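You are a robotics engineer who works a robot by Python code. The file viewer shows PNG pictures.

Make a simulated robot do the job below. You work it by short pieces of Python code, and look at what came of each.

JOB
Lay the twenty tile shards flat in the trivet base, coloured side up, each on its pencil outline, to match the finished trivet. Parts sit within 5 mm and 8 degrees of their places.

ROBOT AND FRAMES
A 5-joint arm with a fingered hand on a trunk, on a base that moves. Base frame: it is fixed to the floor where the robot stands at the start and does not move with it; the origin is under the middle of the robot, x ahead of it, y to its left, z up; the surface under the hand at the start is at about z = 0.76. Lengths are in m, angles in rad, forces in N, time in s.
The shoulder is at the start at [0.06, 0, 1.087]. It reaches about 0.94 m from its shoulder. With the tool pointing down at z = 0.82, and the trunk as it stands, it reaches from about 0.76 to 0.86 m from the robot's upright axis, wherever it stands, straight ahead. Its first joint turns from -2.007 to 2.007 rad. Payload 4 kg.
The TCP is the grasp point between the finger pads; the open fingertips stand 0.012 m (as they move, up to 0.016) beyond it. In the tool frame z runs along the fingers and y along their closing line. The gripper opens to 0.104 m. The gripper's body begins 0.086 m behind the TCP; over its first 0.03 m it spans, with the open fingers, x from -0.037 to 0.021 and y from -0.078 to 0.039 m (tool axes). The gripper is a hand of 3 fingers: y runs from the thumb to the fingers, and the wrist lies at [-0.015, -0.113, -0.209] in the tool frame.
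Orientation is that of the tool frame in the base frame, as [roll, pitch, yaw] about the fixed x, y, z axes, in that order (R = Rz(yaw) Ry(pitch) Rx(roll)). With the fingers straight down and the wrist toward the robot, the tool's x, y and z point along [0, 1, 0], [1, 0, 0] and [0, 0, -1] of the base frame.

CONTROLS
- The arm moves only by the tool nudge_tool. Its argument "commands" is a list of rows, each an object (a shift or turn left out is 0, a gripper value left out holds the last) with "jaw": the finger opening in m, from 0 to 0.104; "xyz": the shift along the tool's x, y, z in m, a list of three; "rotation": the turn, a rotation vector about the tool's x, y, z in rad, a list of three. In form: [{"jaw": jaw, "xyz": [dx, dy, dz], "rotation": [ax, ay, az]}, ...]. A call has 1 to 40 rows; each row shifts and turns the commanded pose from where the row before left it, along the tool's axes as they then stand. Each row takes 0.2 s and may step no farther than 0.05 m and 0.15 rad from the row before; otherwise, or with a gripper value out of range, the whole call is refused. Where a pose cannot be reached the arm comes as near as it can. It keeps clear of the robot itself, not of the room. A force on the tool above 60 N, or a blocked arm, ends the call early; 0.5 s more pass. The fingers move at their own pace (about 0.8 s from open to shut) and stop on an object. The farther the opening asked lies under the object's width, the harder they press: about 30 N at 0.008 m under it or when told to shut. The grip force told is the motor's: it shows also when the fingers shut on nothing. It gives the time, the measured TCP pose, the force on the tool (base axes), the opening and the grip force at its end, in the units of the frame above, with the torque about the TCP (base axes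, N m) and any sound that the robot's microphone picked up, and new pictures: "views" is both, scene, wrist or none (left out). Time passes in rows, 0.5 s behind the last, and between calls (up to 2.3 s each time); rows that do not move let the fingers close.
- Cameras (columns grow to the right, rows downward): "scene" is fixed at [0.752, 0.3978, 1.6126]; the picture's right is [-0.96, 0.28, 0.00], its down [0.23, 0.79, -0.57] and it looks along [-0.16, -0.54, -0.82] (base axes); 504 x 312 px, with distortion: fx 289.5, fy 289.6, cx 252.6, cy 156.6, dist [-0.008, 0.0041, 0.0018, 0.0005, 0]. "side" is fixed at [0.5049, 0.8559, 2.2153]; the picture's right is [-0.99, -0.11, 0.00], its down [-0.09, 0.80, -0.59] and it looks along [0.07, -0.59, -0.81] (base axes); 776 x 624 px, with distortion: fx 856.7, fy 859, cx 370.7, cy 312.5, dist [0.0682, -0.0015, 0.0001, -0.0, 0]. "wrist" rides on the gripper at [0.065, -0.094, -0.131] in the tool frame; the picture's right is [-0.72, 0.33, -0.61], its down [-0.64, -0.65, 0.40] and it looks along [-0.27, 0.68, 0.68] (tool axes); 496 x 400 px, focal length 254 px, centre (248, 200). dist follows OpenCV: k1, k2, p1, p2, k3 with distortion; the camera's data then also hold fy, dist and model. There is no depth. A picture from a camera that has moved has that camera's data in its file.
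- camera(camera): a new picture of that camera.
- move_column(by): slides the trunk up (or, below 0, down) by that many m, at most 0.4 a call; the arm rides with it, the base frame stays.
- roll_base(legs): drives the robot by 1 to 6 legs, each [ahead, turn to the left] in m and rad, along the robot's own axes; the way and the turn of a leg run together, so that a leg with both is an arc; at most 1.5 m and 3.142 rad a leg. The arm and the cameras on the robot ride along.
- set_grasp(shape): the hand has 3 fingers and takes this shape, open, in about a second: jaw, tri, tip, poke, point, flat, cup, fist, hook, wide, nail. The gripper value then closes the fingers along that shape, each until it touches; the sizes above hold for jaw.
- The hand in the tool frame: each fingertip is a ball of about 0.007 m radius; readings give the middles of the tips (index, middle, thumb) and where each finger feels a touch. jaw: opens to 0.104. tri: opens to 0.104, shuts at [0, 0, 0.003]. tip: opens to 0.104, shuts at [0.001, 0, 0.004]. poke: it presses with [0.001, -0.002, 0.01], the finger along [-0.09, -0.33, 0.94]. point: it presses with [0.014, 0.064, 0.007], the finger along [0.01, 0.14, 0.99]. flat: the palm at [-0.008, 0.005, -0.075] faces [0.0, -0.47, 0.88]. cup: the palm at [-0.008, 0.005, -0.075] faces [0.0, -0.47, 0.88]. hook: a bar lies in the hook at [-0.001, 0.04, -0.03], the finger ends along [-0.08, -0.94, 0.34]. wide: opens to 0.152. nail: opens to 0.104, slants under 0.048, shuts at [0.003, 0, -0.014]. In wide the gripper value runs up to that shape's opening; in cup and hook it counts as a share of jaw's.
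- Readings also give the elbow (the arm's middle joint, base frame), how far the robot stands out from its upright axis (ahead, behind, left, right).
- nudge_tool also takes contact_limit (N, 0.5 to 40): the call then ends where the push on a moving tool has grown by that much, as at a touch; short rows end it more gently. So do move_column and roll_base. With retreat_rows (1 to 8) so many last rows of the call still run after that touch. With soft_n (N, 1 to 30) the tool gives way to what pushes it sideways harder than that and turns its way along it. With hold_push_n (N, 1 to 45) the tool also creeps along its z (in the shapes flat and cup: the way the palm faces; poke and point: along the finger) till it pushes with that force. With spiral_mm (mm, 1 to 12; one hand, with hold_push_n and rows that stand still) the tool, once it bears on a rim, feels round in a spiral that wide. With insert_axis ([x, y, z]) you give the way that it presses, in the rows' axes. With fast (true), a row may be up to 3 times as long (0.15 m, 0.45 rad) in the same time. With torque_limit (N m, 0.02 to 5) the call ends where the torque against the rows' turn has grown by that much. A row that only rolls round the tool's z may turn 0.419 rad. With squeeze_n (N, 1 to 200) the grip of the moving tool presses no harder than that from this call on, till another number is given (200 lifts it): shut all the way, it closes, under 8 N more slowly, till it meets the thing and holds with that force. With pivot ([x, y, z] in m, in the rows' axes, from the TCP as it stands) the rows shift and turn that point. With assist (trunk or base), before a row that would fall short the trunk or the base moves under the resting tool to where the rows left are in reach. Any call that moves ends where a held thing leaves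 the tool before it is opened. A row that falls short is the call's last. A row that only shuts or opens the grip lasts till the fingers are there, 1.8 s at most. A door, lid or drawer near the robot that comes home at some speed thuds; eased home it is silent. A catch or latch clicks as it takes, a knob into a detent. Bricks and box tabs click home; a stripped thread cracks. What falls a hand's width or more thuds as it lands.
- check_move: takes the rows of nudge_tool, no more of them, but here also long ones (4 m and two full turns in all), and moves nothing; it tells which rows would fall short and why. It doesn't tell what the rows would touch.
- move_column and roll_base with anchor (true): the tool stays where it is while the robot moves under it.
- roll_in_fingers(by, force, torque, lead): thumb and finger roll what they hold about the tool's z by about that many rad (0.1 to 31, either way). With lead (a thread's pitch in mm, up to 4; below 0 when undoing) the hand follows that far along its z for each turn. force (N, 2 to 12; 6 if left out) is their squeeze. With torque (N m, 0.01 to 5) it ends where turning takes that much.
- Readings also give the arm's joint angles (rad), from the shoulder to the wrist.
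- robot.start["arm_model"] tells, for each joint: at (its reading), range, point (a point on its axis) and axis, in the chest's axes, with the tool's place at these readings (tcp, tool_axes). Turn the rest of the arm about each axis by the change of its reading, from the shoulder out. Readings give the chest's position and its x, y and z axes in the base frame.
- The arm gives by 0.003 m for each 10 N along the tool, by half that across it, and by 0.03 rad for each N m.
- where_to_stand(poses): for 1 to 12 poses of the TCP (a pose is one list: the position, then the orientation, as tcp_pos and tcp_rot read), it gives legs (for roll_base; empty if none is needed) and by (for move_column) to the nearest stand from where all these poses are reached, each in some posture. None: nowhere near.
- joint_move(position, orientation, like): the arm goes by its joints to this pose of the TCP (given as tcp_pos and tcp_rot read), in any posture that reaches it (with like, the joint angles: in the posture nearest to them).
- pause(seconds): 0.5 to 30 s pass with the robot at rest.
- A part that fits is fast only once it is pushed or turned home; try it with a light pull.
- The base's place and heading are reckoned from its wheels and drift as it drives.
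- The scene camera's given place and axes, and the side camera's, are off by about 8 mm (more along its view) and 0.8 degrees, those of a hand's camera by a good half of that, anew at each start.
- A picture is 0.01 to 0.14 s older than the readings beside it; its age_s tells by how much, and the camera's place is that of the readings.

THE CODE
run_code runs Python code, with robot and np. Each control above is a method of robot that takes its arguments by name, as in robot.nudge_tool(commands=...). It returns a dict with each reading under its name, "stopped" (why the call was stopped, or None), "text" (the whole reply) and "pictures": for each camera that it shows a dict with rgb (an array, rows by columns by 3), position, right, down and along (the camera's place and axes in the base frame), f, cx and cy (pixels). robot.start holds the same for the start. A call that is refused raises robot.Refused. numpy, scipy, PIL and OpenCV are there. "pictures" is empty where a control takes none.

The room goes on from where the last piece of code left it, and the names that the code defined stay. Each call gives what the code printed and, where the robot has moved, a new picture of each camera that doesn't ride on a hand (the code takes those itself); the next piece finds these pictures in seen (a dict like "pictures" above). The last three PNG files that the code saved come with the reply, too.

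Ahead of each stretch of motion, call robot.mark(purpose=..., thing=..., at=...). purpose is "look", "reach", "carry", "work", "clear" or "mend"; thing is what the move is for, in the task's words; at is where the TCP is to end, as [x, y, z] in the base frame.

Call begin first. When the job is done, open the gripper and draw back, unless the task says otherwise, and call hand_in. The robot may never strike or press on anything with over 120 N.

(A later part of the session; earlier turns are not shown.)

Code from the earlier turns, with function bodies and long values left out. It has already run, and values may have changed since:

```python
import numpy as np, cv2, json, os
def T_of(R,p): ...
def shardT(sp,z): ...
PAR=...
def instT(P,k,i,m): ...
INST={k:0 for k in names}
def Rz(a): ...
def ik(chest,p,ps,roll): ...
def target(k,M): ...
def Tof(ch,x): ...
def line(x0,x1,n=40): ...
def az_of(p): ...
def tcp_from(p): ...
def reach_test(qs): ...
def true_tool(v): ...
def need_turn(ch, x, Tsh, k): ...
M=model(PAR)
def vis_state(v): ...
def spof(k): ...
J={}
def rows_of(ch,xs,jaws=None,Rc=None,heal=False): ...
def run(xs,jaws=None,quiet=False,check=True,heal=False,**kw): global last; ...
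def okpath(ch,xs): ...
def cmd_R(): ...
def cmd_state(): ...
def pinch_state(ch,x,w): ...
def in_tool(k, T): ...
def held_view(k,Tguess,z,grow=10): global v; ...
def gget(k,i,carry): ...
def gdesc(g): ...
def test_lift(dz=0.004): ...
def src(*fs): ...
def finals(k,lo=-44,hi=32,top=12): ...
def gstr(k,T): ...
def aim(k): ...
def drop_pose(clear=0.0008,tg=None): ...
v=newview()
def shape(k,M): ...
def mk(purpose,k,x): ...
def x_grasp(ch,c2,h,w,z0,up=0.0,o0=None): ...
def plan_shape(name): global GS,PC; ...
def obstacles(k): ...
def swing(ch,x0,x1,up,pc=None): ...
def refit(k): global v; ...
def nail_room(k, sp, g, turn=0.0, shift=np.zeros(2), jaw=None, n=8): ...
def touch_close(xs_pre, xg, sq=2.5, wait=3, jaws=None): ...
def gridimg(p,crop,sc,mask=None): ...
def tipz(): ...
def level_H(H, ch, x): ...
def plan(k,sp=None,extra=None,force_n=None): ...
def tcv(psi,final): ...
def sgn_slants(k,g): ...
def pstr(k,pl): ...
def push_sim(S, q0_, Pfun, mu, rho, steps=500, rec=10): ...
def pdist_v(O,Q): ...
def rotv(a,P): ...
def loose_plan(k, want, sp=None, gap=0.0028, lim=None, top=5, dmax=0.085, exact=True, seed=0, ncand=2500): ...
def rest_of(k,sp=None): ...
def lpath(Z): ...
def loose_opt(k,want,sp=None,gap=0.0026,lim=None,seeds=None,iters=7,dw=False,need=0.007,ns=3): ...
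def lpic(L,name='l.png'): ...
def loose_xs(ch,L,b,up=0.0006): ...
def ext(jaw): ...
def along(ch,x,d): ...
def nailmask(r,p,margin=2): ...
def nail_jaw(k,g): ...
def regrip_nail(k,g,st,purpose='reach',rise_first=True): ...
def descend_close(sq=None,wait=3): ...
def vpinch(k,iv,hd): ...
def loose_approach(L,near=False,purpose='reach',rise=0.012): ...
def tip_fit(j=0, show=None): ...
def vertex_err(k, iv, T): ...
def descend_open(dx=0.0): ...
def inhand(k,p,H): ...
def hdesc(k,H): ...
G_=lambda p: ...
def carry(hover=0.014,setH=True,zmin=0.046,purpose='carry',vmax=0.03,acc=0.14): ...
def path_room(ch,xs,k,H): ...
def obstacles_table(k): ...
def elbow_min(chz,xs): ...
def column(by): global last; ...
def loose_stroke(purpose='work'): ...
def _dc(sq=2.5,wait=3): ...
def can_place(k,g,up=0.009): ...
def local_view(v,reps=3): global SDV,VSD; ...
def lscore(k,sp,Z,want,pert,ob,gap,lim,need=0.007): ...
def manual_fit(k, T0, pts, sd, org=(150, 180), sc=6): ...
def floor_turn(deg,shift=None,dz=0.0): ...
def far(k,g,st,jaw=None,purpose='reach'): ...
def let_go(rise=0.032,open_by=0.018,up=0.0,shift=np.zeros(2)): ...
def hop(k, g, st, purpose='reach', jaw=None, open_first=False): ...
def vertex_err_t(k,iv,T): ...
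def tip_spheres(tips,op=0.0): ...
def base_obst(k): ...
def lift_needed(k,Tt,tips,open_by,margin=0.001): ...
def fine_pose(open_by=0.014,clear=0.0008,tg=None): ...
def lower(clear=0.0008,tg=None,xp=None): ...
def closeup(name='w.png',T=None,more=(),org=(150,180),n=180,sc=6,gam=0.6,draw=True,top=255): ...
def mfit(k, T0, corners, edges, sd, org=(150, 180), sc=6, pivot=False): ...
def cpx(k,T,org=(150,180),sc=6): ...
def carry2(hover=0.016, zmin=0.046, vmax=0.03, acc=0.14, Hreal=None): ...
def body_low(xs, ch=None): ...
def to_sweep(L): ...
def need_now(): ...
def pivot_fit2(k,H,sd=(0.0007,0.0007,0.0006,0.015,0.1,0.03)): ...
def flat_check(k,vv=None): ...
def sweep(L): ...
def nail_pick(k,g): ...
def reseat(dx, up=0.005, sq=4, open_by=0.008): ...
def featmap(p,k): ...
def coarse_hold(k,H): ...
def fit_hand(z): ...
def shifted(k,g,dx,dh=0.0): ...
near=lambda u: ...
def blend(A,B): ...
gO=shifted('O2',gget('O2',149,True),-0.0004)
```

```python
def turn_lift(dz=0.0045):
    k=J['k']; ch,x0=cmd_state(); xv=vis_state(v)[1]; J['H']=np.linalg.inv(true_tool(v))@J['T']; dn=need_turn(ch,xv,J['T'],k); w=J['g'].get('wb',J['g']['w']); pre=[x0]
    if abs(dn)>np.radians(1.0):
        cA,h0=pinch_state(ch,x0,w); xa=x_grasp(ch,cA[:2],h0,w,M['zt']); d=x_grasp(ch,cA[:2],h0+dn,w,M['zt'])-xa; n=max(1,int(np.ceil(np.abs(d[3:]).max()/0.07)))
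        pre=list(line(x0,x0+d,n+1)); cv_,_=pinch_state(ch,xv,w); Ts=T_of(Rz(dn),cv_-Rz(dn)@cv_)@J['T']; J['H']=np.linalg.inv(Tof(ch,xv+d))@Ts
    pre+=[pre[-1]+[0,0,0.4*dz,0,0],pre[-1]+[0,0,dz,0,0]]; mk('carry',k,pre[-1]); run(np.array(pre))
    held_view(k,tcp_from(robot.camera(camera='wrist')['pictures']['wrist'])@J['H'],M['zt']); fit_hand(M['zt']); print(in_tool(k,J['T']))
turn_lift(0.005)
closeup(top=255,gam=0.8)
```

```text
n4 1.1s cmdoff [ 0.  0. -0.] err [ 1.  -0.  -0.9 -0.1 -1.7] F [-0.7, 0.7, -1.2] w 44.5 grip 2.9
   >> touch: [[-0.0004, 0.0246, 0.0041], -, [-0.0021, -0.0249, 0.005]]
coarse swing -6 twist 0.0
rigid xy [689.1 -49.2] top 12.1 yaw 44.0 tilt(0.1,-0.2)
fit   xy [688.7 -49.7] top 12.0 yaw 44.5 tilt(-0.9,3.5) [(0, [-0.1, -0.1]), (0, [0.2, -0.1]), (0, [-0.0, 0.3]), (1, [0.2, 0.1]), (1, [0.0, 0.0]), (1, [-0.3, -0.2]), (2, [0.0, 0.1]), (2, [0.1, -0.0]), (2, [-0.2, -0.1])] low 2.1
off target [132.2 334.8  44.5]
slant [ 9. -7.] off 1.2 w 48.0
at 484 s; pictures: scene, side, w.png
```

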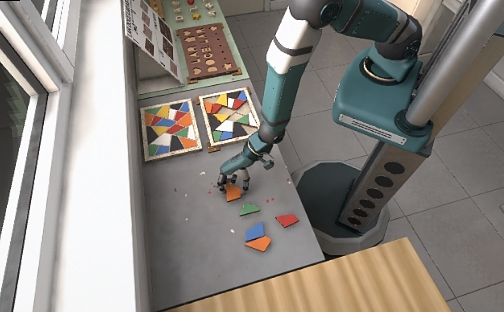

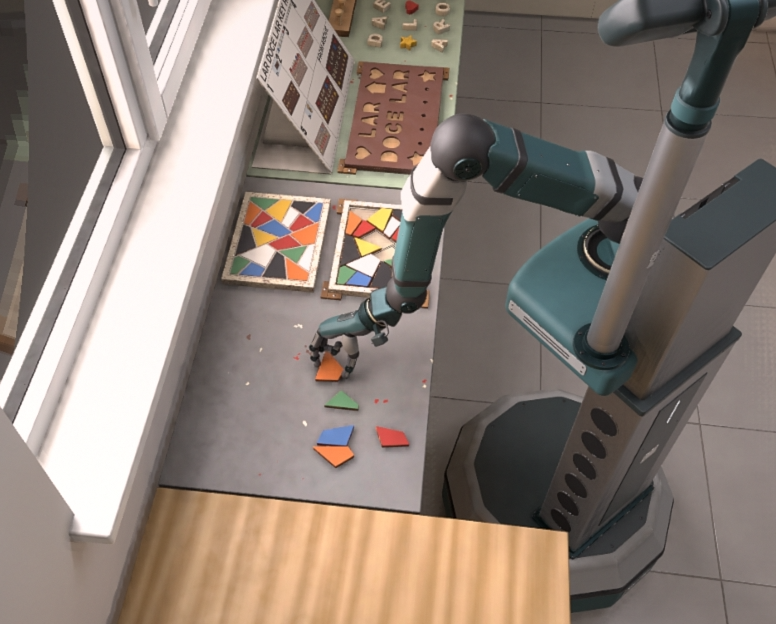

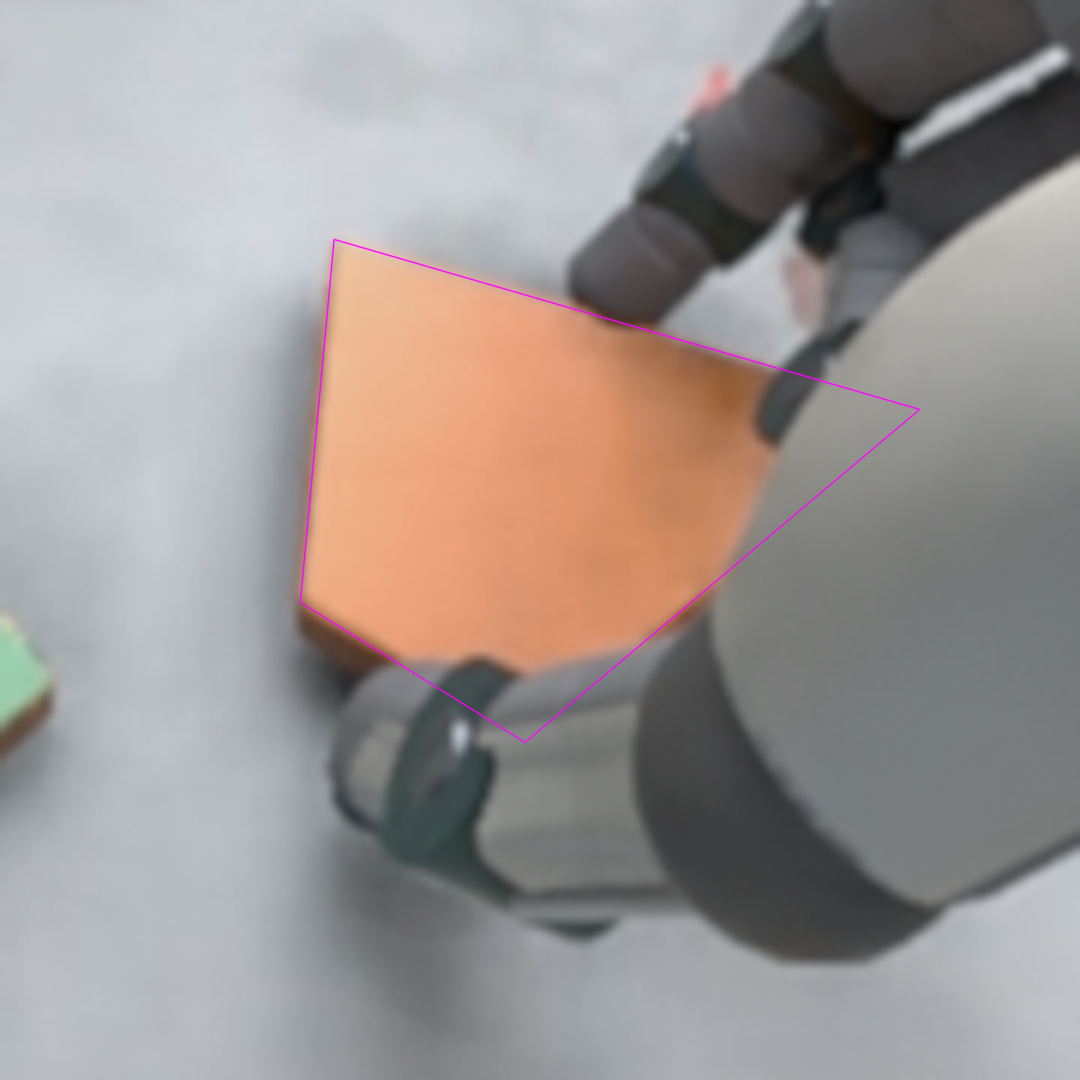

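```python
test_lift(0.009)
closeup(top=255,gam=0.8)
```

```text
n2 0.8s cmdoff [ 0.  0. -0.] err [ 1.3 -0.2  0.4  0.1 -1.4] F [0.8, -0.3, -0.7] w 44.5 grip 2.4
   >> touch: [[-0.0013, 0.0252, 0.0043], -, [-0.002, -0.025, 0.0043]]
coarse swing -4 twist -1.5
rigid xy [688.6 -49.8] top 21.3 yaw 44.2 tilt(-1.0,4.1)
fit   xy [688.7 -49.8] top 21.1 yaw 43.8 tilt(-1.5,4.1) [(0, [-0.0, -0.1]), (0, [0.2, -0.3]), (0, [-0.0, 0.1]), (1, [0.2, -0.0]), (1, [0.1, -0.1]), (1, [-0.3, -0.2]), (2, [0.2, 0.2]), (2, [-0.1, -0.1]), (2, [-0.2, -0.2])] low 10.8
off target [132.1 334.6  43.7]
slant [ 8. -8.] off 1.2 w 48.1
at 485 s; pictures: scene, side, w.png
```

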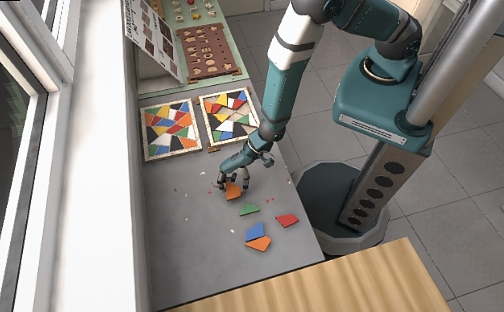

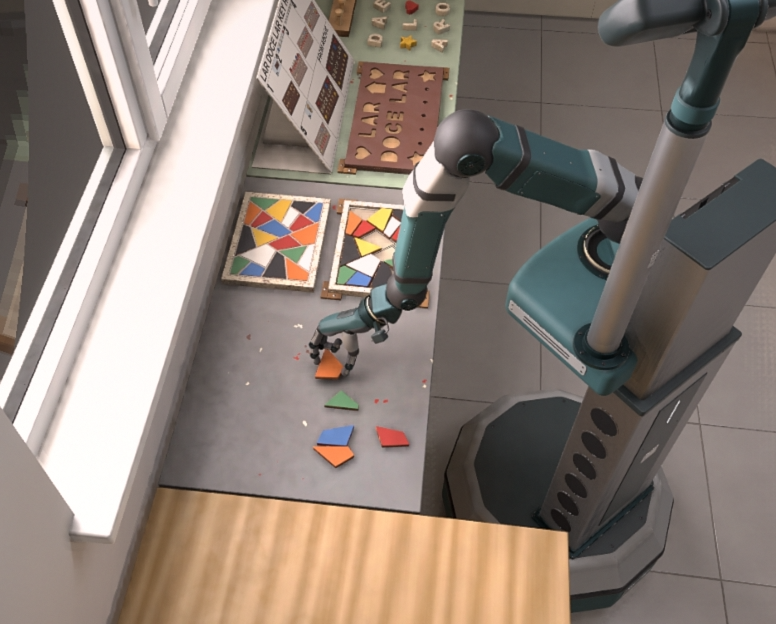

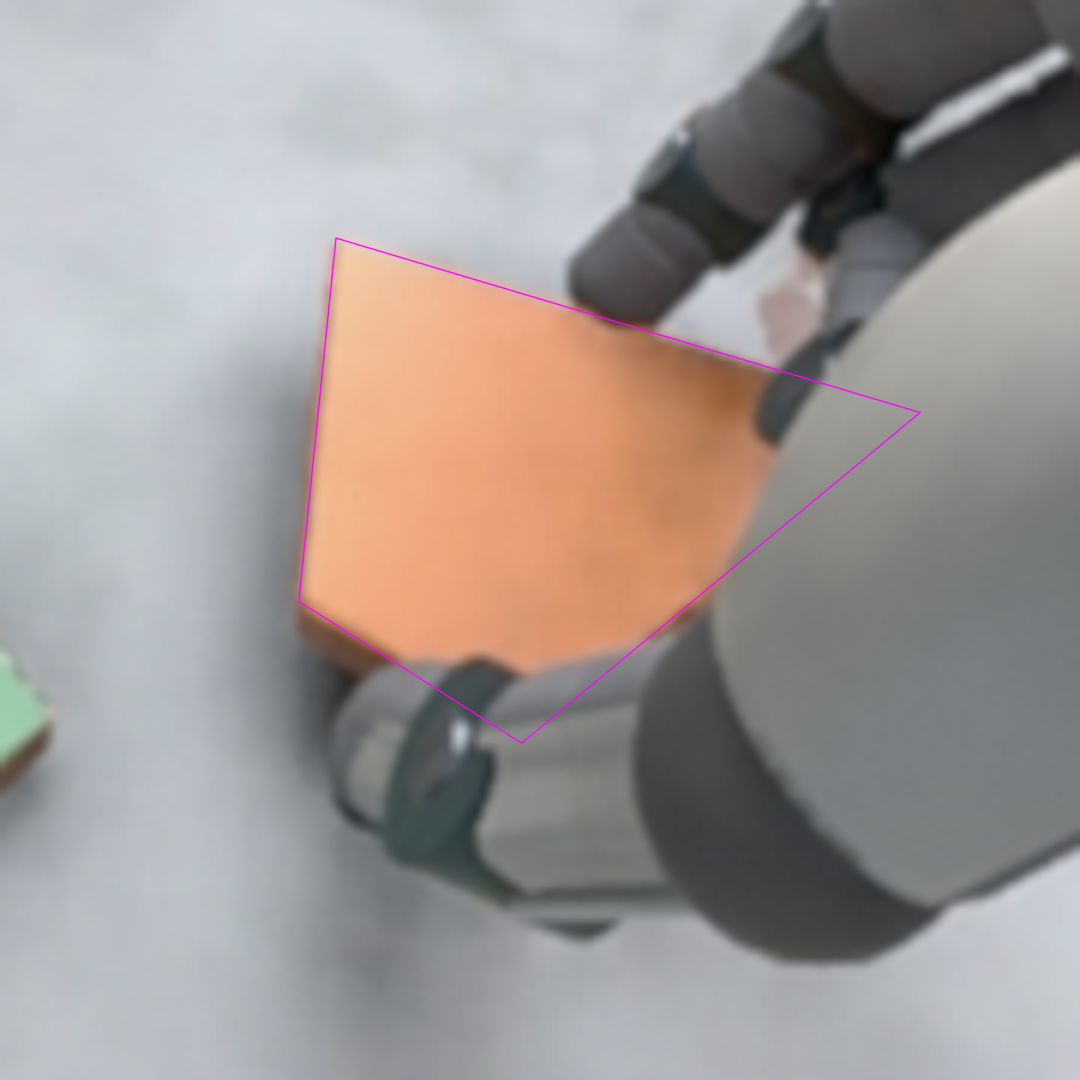

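```python
carry(hover=0.016,setH=False,vmax=0.027)
closeup(top=255,gam=0.8)
```

```text
plan xy [ 556.7 -384.3] top 24.0 yaw -0.9 tilt(2.9,1.6)
least room under the shard on the way 8.4
  n18 3.9s cmdoff [ 0.  0. -0.] err [0.5 0.6 0.  2.  5.4] F [-0.5, 0.6, -1.0] w 45.2 grip 2.4
   >> touch: [[-0.0008, 0.0237, 0.0027], -, [-0.0013, -0.0251, 0.0036]]
n73 mad 0.32 corr [-0.3  1.1  1.7  1.4 -2.8  0.2] sd 0.10 cmd-seen [-0.6 -1.8  2.1 -1.  -4.8]
coarse swing -8 twist 0.0
rigid xy [ 557.5 -382. ] top 23.3 yaw -0.8 tilt(2.8,1.3)
fit   xy [ 557.3 -382. ] top 24.4 yaw -0.3 tilt(1.5,-0.7) [(0, [-0.0, 0.1]), (0, [0.2, -0.2]), (0, [-0.1, -0.3]), (1, [-0.1, -0.2]), (1, [0.1, 0.1]), (2, [-0.2, -0.1])] low 15.4
off target [ 0.8  2.4 -0.4]
gaps {'R2': np.float64(4.0), 'G3': np.float64(1.3), 'W3': np.float64(0.1), 'B3': np.float64(3.0), 'rimx': np.float64(3.5)}
at 489 s; pictures: scene, side, w.png
```

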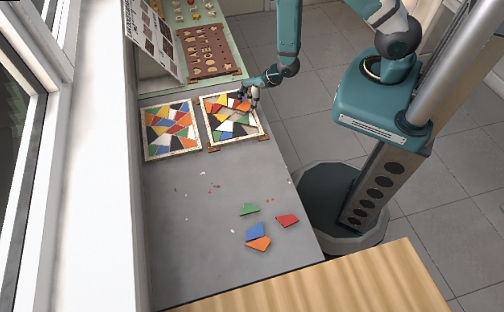

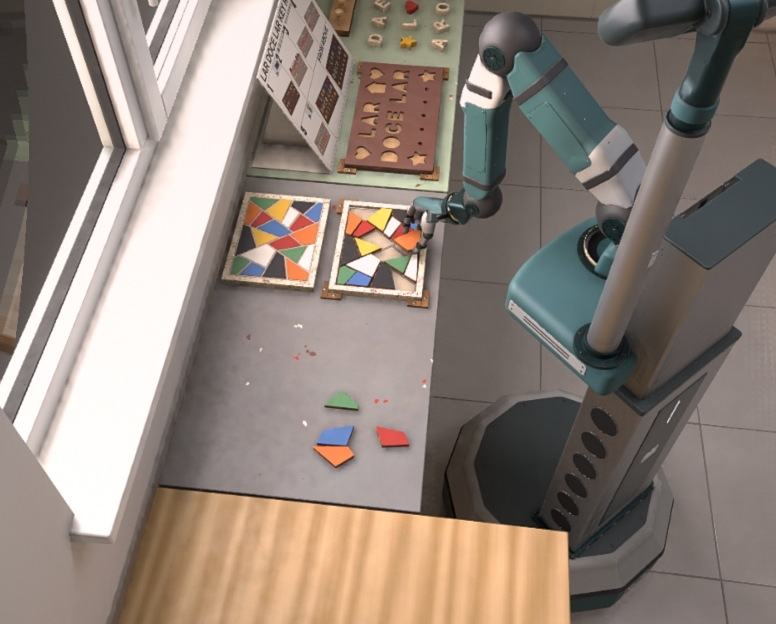

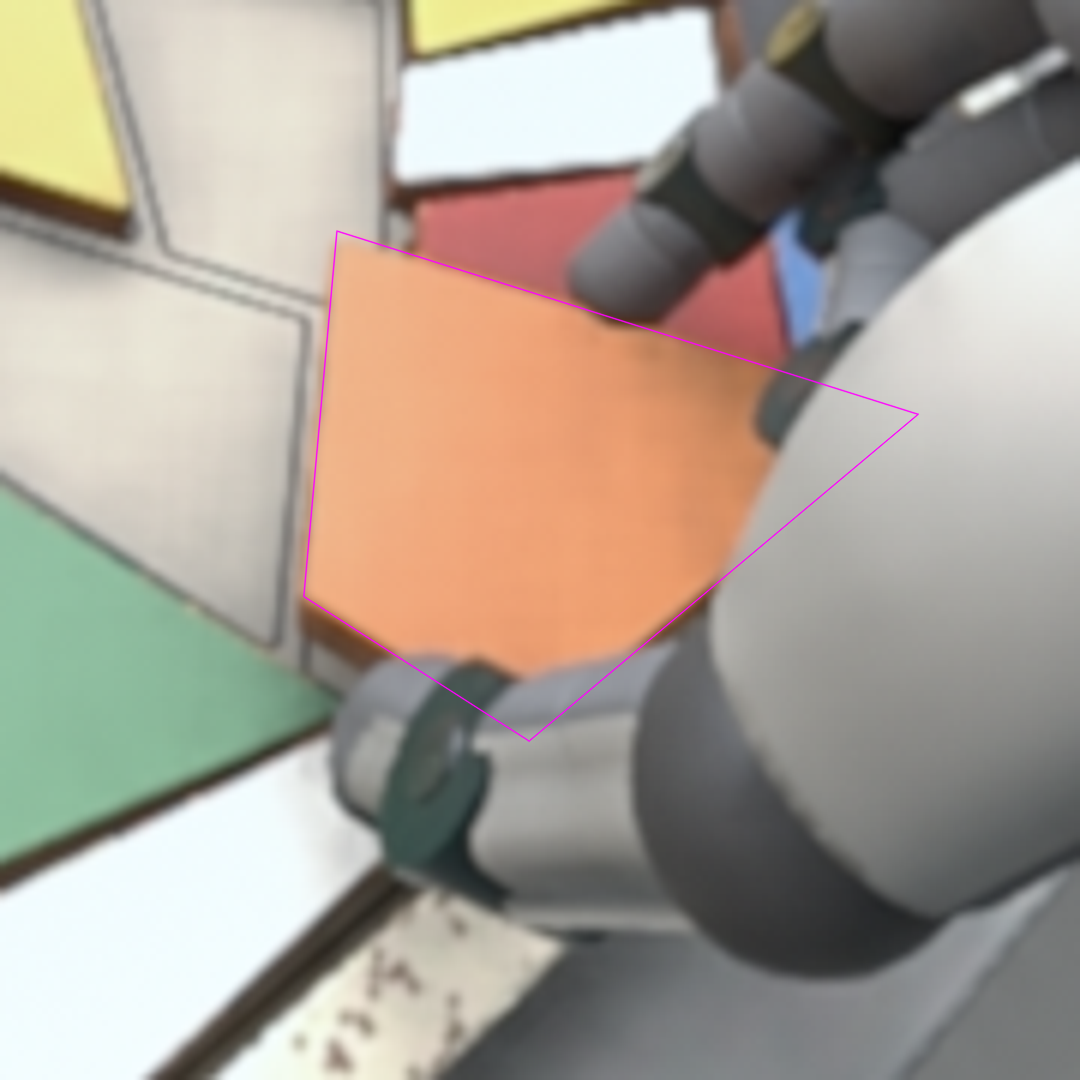

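```python
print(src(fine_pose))
tg=aim('O2'); print(((tg-target('O2',M))*[1e3,1e3,57.3]).round(2), gstr('O2',shardT(tg,M['zf']+M['th'])))
xp1=drop_pose(0.0011); xp2=fine_pose(); print((xp1-xp2)*1e3)
```

```text
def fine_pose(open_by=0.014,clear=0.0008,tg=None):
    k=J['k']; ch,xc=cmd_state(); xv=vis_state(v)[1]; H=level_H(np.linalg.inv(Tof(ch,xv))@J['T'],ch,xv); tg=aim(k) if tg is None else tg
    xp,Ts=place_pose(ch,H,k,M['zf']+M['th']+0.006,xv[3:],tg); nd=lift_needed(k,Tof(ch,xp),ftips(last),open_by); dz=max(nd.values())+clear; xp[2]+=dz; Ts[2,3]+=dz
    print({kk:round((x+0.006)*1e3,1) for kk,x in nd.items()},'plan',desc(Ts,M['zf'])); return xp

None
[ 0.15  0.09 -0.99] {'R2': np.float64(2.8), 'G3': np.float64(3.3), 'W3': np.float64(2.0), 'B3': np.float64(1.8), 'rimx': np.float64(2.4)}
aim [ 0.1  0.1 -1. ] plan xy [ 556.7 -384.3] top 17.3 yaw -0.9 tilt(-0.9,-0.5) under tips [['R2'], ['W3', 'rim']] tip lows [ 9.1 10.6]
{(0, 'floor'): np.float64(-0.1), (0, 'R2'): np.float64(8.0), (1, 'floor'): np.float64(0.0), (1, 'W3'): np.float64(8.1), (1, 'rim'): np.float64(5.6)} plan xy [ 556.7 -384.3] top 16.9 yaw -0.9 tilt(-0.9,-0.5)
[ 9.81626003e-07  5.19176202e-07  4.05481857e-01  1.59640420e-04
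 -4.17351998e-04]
at 489 s; pictures: none, as the robot has not moved
```

```python
tgO=aim('O2')+[0.0003,0.0001,0]
lower(xp=fine_pose(clear=0.0011,tg=tgO))
closeup(top=255,gam=0.8,more=[(n_,instT(PAR,n_,INST[n_],M)) for n_ in ('R2','W3','G3')])
```

```text
{(0, 'floor'): np.float64(-0.1), (0, 'R2'): np.float64(7.9), (1, 'floor'): np.float64(0.0), (1, 'W3'): np.float64(8.1), (1, 'rim'): np.float64(5.3)} plan xy [ 557.  -384.2] top 17.2 yaw -0.9 tilt(-0.9,-0.5)
move [  0.   -1.1  -7.8 -27.5  11.1]
  n2 0.8s cmdoff [-0. -0.  0.] err [-0.3  1.4  0.7 -2.   3.2] F [0.1, -0.9, -0.1] w 45.2 grip 2.6
   >> touch: [[-0.0013, 0.0241, 0.003], -, [-0.001, -0.0242, 0.0044]]
n68 mad 0.37 corr [-0.1  0.6  1.1  0.9 -1.6 -1.2] sd 0.10 cmd-seen [-0.1 -1.4  1.1  1.5  0.3]
coarse swing -12 twist -1.5
rigid xy [ 557.1 -383.5] top 17.6 yaw -0.8 tilt(-0.1,0.1)
fit   xy [ 557. -383.] top 18.7 yaw -0.9 tilt(0.8,-0.3) [(0, [0.0, 0.0]), (0, [0.1, -0.1]), (0, [-0.1, -0.3]), (1, [-0.0, -0.2]), (1, [0.0, 0.0]), (2, [-0.2, -0.2])] low 10.1
off target [ 0.4  1.5 -1. ]
tip lows [ 9.4 10.8] gaps {'R2': np.float64(3.8), 'G3': np.float64(2.1), 'W3': np.float64(0.8), 'B3': np.float64(2.8), 'rimx': np.float64(2.7)}
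at 490 s; pictures: scene, side, w.png
```

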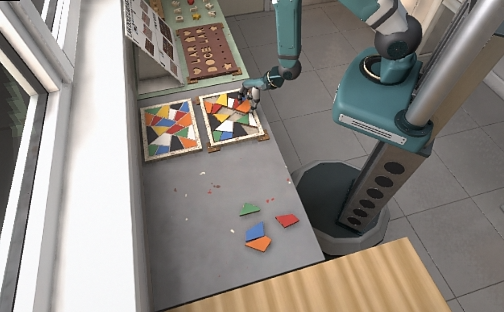

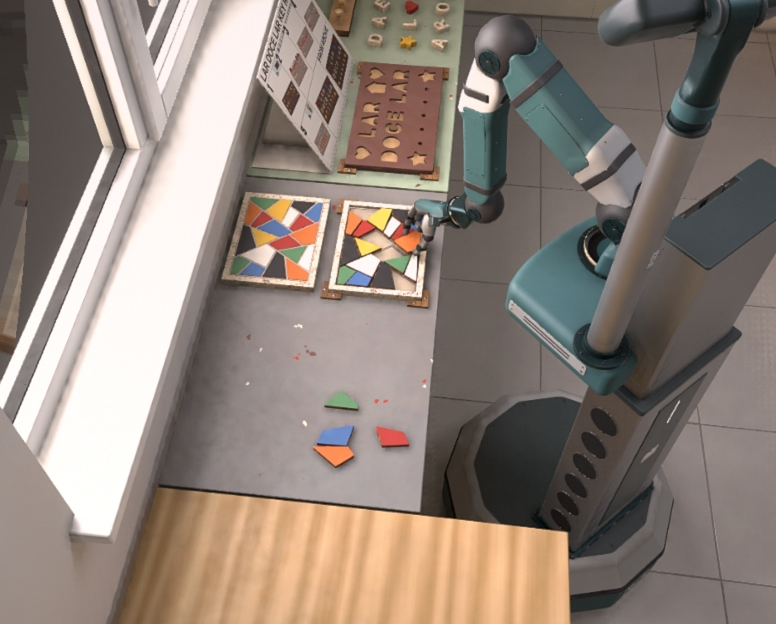

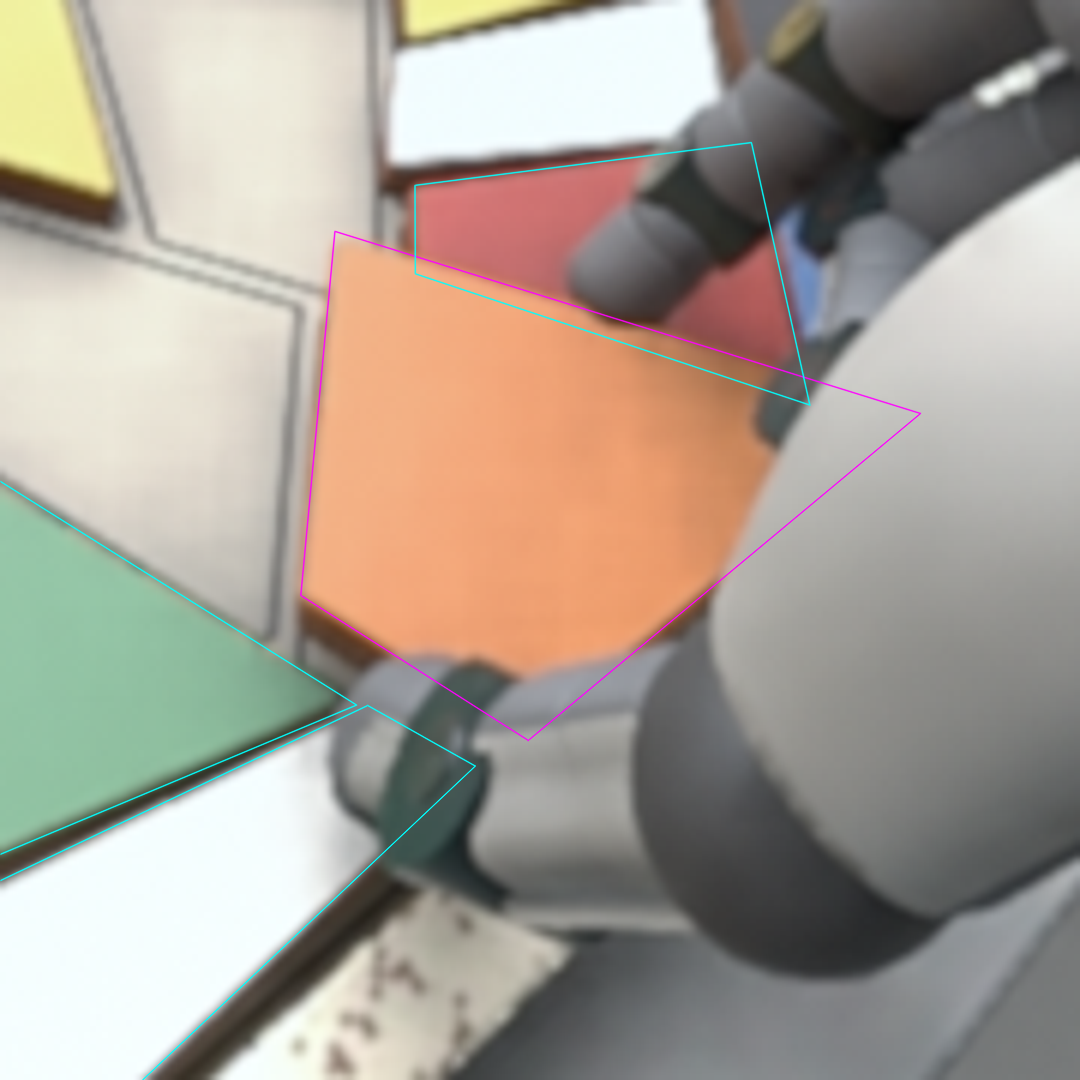

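```python
let_go(rise=0.034,open_by=0.016,up=-0.0003,shift=np.array([0.0,-0.0009]))
closeup(top=255,gam=0.8)
flat_check('O2')
```

```text
n7 2.5s cmdoff [-0. -0.  0.] err [-0.   0.9  0.3 -0.2 -0.5] F [-0.9, -0.1, 0.1] w 60.8 grip 0.0
n76 mad 0.32 corr [-0.5  0.3  0.8  1.  -1.8 -0.1] sd 0.13
PLACED O2 off [-0.2  0.8 -0.7] [array([ 0.1, -0.1]), array([-0.1,  0.1])]
gaps {'R2': np.float64(3.5), 'G3': np.float64(2.5), 'W3': np.float64(1.2), 'B3': np.float64(2.4), 'rimx': np.float64(2.3)}
O2 xy [ 556.3 -383.8] top 8.2 yaw -0.3 tilt(0.2,-1.4) sd [0.2 0.2 0.5 0.5 0.8 0.3] 8
at 492 s; pictures: scene, side, p.png, w.png
```

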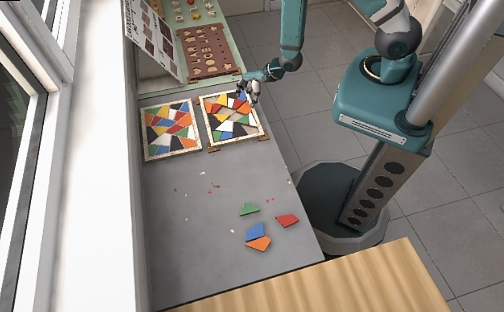

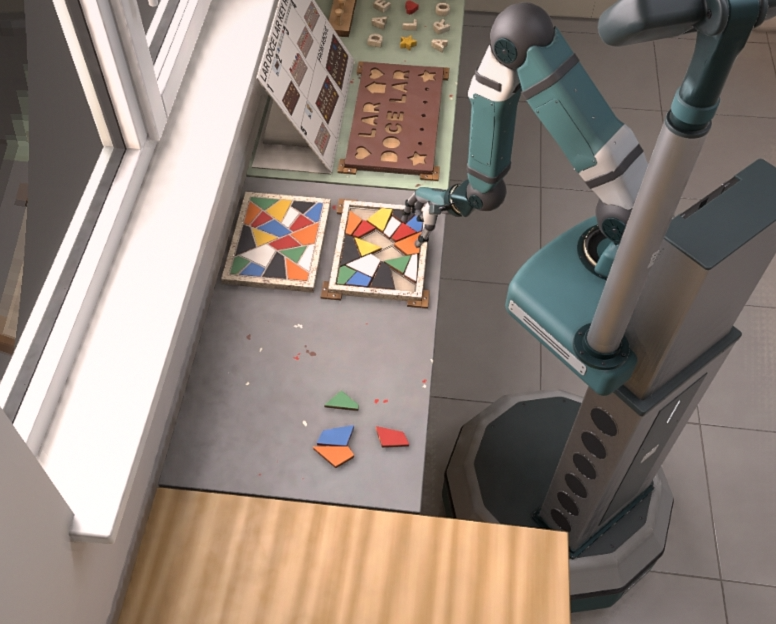

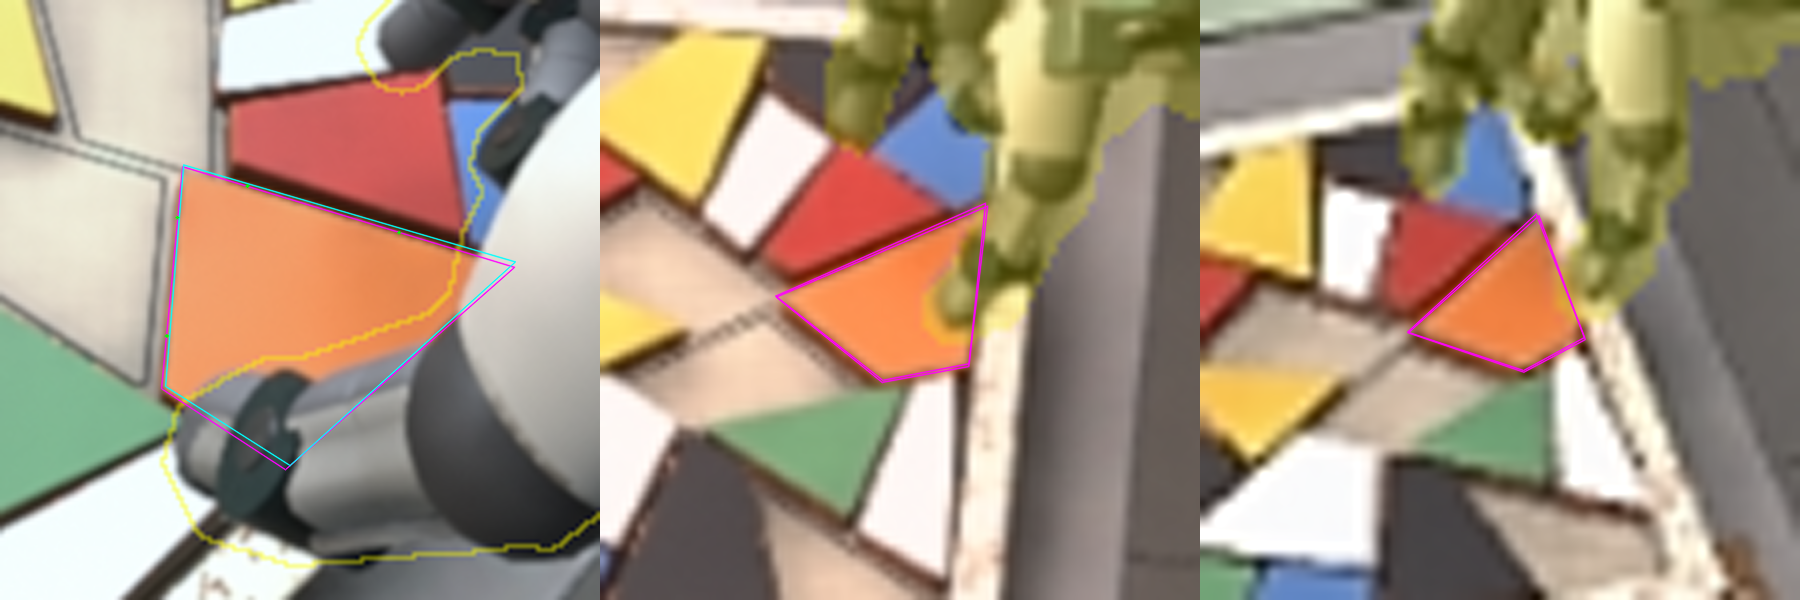

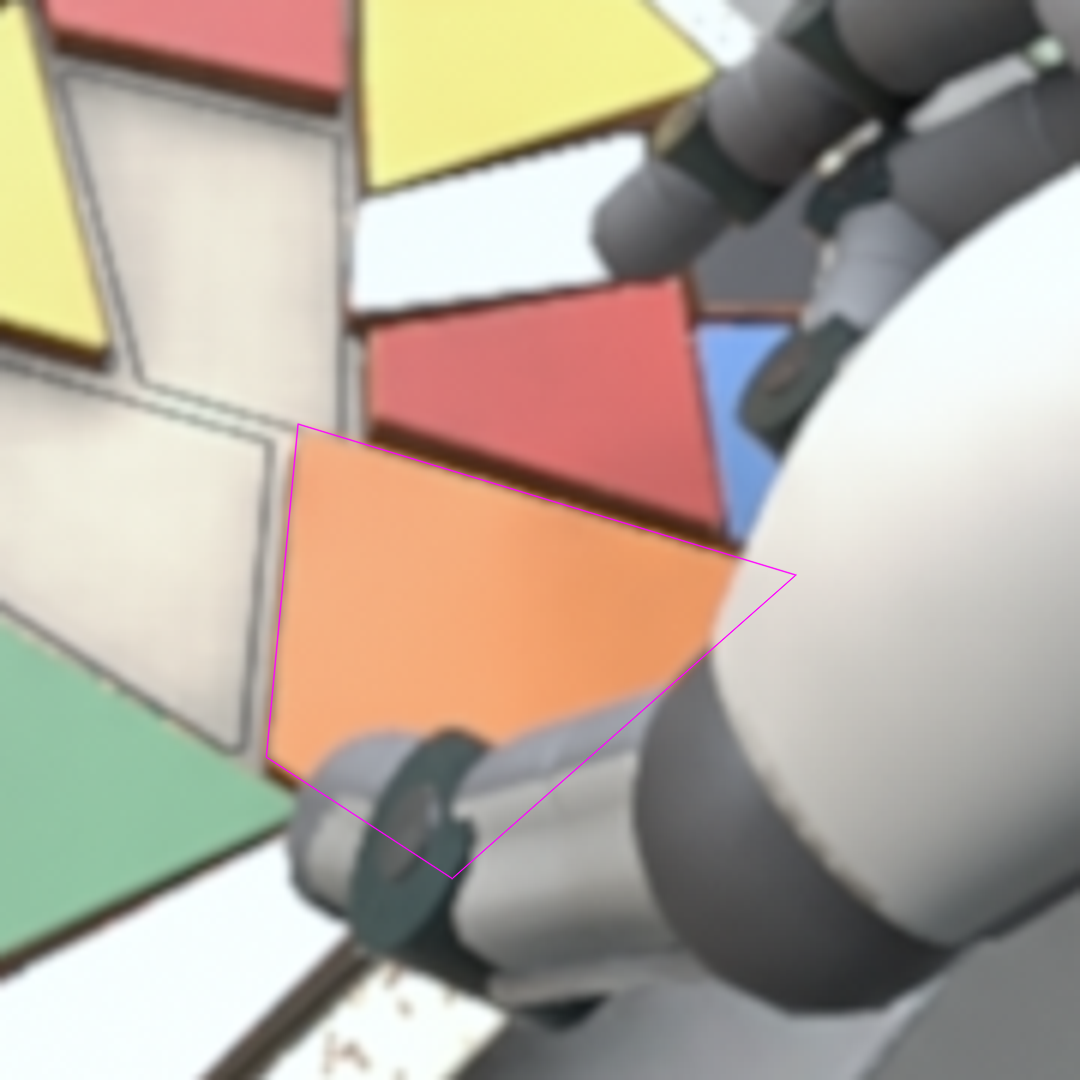

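```python
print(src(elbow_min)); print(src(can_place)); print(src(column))
for k_ in ('B2','O3','G2'):
    print(k_,spof(k_).round(4),'rest %.1f'%rest_of(k_),(shape(k_,M)*1e3).round(1).tolist()); finals(k_,lo=-48,hi=45)
plan_shape('nail'); k_='R3'; print(k_,spof(k_).round(4),'rest %.1f'%rest_of(k_),(shape(k_,M)*1e3).round(1).tolist()); finals(k_,lo=-48,hi=45); plan_shape('tip')
```

```text
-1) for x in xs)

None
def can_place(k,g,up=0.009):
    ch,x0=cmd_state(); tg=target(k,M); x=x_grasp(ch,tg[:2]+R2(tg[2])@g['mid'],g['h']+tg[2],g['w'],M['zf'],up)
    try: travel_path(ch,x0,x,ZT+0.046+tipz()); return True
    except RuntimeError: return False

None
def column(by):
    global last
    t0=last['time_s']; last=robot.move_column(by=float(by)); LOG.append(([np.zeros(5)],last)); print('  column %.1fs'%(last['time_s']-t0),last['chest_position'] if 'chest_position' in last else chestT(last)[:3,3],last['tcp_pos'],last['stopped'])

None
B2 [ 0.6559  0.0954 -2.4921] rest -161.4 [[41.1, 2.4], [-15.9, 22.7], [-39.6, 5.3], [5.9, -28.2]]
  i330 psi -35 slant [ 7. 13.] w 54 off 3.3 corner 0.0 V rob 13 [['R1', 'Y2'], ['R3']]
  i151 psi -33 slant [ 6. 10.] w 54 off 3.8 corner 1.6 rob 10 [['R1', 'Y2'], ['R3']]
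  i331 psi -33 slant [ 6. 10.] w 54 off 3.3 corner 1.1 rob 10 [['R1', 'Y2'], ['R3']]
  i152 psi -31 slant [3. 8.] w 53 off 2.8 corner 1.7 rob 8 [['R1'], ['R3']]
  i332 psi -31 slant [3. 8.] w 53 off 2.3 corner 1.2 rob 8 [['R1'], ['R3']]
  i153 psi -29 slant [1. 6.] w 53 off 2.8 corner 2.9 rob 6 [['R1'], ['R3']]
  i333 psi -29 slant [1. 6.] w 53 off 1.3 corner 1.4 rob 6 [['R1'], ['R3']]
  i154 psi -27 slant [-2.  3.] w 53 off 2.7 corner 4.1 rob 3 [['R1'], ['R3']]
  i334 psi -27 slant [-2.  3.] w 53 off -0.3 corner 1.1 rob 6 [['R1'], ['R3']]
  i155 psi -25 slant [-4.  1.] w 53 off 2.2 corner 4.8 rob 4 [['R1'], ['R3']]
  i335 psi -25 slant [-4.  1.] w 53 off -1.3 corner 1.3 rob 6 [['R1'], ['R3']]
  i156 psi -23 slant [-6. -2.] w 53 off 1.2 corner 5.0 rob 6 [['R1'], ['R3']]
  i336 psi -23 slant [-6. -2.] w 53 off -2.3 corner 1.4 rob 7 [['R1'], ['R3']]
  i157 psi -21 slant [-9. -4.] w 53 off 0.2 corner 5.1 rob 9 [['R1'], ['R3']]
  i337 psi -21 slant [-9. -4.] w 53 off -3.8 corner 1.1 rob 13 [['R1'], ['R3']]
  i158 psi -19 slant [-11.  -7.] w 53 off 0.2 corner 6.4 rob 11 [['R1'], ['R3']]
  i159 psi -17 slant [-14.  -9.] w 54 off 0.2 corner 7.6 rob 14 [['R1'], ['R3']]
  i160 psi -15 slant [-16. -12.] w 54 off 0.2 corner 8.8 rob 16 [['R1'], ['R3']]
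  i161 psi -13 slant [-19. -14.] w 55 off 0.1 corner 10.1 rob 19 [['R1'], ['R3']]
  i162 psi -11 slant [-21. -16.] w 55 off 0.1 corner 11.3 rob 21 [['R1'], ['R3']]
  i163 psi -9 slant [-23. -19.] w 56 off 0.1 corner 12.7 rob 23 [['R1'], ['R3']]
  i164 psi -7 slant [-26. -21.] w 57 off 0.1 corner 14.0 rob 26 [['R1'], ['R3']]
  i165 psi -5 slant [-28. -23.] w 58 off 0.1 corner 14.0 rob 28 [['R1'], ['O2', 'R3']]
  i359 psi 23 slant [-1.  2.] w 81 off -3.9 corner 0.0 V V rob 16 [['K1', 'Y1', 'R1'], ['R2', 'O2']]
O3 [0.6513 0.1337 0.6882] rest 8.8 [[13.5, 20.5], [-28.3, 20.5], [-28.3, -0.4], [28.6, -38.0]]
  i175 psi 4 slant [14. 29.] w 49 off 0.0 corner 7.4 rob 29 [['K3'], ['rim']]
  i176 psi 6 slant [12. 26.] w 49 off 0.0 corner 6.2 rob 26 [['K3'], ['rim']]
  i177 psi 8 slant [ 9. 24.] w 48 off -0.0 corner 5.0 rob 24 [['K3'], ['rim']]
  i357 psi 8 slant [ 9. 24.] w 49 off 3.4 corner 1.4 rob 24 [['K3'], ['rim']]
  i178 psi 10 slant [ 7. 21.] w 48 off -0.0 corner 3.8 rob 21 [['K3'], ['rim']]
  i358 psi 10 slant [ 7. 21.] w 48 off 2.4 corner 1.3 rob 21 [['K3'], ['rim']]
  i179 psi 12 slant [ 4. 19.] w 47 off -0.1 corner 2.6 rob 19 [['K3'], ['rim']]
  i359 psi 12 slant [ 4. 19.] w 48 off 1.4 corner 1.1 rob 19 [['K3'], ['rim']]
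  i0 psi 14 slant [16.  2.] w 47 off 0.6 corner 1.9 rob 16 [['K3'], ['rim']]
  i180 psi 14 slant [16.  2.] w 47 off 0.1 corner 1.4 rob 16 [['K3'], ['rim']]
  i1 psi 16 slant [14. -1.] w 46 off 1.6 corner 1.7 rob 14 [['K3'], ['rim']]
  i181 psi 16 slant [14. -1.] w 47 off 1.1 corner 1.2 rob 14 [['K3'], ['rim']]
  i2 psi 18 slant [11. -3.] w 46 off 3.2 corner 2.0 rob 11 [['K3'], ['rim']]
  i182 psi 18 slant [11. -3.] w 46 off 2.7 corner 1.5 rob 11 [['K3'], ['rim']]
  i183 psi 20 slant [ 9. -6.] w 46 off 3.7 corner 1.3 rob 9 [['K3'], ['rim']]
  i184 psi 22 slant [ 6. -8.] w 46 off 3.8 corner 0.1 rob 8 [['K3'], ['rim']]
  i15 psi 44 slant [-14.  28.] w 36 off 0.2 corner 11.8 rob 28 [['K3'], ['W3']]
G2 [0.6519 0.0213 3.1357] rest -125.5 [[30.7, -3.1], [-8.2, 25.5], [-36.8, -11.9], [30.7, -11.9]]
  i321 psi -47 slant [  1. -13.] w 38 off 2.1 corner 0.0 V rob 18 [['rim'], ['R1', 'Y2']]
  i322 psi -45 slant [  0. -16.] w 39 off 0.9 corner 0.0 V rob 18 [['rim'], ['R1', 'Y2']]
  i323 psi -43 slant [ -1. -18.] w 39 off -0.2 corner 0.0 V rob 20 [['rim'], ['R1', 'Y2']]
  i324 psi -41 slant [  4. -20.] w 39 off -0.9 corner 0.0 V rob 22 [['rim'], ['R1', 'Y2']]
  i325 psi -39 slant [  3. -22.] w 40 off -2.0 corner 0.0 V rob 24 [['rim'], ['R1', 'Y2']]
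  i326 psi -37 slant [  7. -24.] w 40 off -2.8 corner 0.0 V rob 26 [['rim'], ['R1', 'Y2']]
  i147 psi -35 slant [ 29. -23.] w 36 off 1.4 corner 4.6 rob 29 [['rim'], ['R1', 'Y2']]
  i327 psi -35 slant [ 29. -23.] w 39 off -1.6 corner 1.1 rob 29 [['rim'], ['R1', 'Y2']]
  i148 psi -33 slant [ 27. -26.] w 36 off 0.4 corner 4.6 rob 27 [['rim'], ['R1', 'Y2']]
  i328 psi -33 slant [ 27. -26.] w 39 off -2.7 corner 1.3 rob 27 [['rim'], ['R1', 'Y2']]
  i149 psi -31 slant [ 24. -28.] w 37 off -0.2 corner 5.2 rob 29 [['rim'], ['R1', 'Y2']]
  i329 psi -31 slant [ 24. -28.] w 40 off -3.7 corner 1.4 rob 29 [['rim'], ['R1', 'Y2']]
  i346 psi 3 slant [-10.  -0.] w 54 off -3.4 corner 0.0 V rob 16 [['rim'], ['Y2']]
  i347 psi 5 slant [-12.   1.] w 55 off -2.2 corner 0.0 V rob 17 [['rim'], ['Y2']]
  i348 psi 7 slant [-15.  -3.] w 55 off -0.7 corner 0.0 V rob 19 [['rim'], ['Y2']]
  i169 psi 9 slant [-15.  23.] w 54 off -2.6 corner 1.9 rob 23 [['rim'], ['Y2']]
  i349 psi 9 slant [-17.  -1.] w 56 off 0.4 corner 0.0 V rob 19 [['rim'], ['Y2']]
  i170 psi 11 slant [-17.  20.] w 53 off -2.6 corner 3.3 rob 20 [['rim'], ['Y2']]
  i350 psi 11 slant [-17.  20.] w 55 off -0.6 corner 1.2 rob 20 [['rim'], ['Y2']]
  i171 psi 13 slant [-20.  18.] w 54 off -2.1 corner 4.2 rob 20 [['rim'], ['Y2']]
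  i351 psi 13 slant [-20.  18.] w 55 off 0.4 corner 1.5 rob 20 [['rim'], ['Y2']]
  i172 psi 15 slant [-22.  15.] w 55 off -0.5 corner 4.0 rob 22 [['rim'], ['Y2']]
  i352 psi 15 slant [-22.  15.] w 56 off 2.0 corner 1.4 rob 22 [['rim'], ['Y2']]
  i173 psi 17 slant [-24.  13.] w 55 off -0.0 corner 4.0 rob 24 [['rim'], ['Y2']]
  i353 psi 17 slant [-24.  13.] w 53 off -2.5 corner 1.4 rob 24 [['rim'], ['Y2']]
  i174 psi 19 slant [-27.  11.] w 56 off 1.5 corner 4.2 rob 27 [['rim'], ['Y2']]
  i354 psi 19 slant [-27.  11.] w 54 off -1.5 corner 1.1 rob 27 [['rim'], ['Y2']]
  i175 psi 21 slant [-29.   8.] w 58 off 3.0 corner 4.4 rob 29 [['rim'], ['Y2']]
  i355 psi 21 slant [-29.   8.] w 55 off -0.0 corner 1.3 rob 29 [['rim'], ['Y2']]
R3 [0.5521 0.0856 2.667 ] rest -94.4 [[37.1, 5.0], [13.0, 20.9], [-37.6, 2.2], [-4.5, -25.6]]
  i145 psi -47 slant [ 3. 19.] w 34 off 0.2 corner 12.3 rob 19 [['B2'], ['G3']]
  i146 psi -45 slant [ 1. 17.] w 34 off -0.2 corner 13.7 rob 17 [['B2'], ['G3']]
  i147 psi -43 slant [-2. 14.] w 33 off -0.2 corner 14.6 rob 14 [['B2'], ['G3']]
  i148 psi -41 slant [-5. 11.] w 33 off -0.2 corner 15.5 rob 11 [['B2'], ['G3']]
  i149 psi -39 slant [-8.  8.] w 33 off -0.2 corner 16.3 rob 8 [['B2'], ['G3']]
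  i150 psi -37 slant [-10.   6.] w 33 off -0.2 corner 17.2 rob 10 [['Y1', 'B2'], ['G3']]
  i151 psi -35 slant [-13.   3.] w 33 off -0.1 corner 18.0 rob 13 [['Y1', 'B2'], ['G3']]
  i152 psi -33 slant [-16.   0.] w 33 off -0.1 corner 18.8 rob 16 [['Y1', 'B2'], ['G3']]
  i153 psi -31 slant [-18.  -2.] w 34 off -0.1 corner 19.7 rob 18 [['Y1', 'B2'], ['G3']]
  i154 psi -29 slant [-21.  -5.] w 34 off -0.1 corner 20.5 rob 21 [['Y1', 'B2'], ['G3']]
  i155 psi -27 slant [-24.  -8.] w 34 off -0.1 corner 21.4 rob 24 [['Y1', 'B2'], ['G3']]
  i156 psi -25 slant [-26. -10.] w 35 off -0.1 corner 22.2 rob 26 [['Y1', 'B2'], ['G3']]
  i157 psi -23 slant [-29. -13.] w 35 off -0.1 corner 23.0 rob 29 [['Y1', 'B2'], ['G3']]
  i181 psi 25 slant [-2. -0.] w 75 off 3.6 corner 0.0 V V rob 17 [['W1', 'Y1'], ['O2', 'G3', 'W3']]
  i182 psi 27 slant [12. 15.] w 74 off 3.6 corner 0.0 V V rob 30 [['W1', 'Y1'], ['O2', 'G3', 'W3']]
at 492 s; pictures: none, as the robot has not moved
```

```python
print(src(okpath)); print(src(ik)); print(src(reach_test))
ch,x0=cmd_state()
def reach_ok(xs):
    # ask the robot itself whether a list of poses is reachable, going from the present pose
    ch,x0=cmd_state(); rows=rows_of(ch,np.array([x0]+list(xs)),None,cmd_R(),True); return robot.check_move(commands=rows)['text']
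for k_ in ('G2','B2','O3','R3'):
    sp=spof(k_); out=[]
    for ps in (-45,0,45):
        x=x_grasp(ch,sp[:2],az_of(sp)+np.radians(ps),0.05,M['zt']); q,T,ok=ik(ch,x[:3],x[3],x[4]); out.append((ps,ok,np.round(q,2).tolist(),round(elbow_min(ch[2,3],[x]),2)))
    print(k_,out)
```

```text
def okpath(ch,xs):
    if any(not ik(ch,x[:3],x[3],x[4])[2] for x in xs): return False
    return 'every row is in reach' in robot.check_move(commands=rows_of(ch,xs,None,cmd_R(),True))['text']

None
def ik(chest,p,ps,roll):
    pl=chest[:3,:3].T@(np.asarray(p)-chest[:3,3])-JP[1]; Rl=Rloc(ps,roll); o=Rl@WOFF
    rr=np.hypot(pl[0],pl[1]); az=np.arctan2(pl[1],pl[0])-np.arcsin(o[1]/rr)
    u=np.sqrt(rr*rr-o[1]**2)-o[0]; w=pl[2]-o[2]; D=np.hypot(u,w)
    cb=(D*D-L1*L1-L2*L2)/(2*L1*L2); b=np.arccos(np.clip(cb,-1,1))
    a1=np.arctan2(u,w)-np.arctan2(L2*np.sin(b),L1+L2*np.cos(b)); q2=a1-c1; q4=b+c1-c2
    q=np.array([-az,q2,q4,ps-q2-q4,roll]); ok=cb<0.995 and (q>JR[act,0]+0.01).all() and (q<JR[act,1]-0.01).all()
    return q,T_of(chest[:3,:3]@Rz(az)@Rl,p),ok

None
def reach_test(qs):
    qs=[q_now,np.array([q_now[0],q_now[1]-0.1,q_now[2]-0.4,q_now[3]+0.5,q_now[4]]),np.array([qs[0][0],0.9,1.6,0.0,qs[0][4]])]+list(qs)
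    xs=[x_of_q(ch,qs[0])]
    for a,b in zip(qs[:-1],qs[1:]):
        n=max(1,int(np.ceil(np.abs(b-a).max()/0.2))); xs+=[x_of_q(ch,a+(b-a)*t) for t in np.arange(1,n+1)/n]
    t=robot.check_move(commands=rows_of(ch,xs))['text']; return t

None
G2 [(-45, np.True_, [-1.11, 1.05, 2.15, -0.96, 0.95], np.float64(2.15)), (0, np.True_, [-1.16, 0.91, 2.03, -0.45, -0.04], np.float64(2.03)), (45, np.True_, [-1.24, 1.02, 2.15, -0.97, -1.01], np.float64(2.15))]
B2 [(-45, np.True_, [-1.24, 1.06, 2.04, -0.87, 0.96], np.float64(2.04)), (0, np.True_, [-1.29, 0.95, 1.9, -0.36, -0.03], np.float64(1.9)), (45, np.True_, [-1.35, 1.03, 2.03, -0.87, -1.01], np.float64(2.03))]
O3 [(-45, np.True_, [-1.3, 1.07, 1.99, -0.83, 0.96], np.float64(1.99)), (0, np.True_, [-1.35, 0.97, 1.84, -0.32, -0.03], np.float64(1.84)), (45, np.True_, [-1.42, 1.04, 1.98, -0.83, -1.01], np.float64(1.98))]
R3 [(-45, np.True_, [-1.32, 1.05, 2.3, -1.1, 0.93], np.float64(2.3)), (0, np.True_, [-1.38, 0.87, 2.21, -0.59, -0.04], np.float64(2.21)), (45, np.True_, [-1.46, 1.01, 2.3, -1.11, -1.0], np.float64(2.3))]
at 492 s; pictures: scene, side
```

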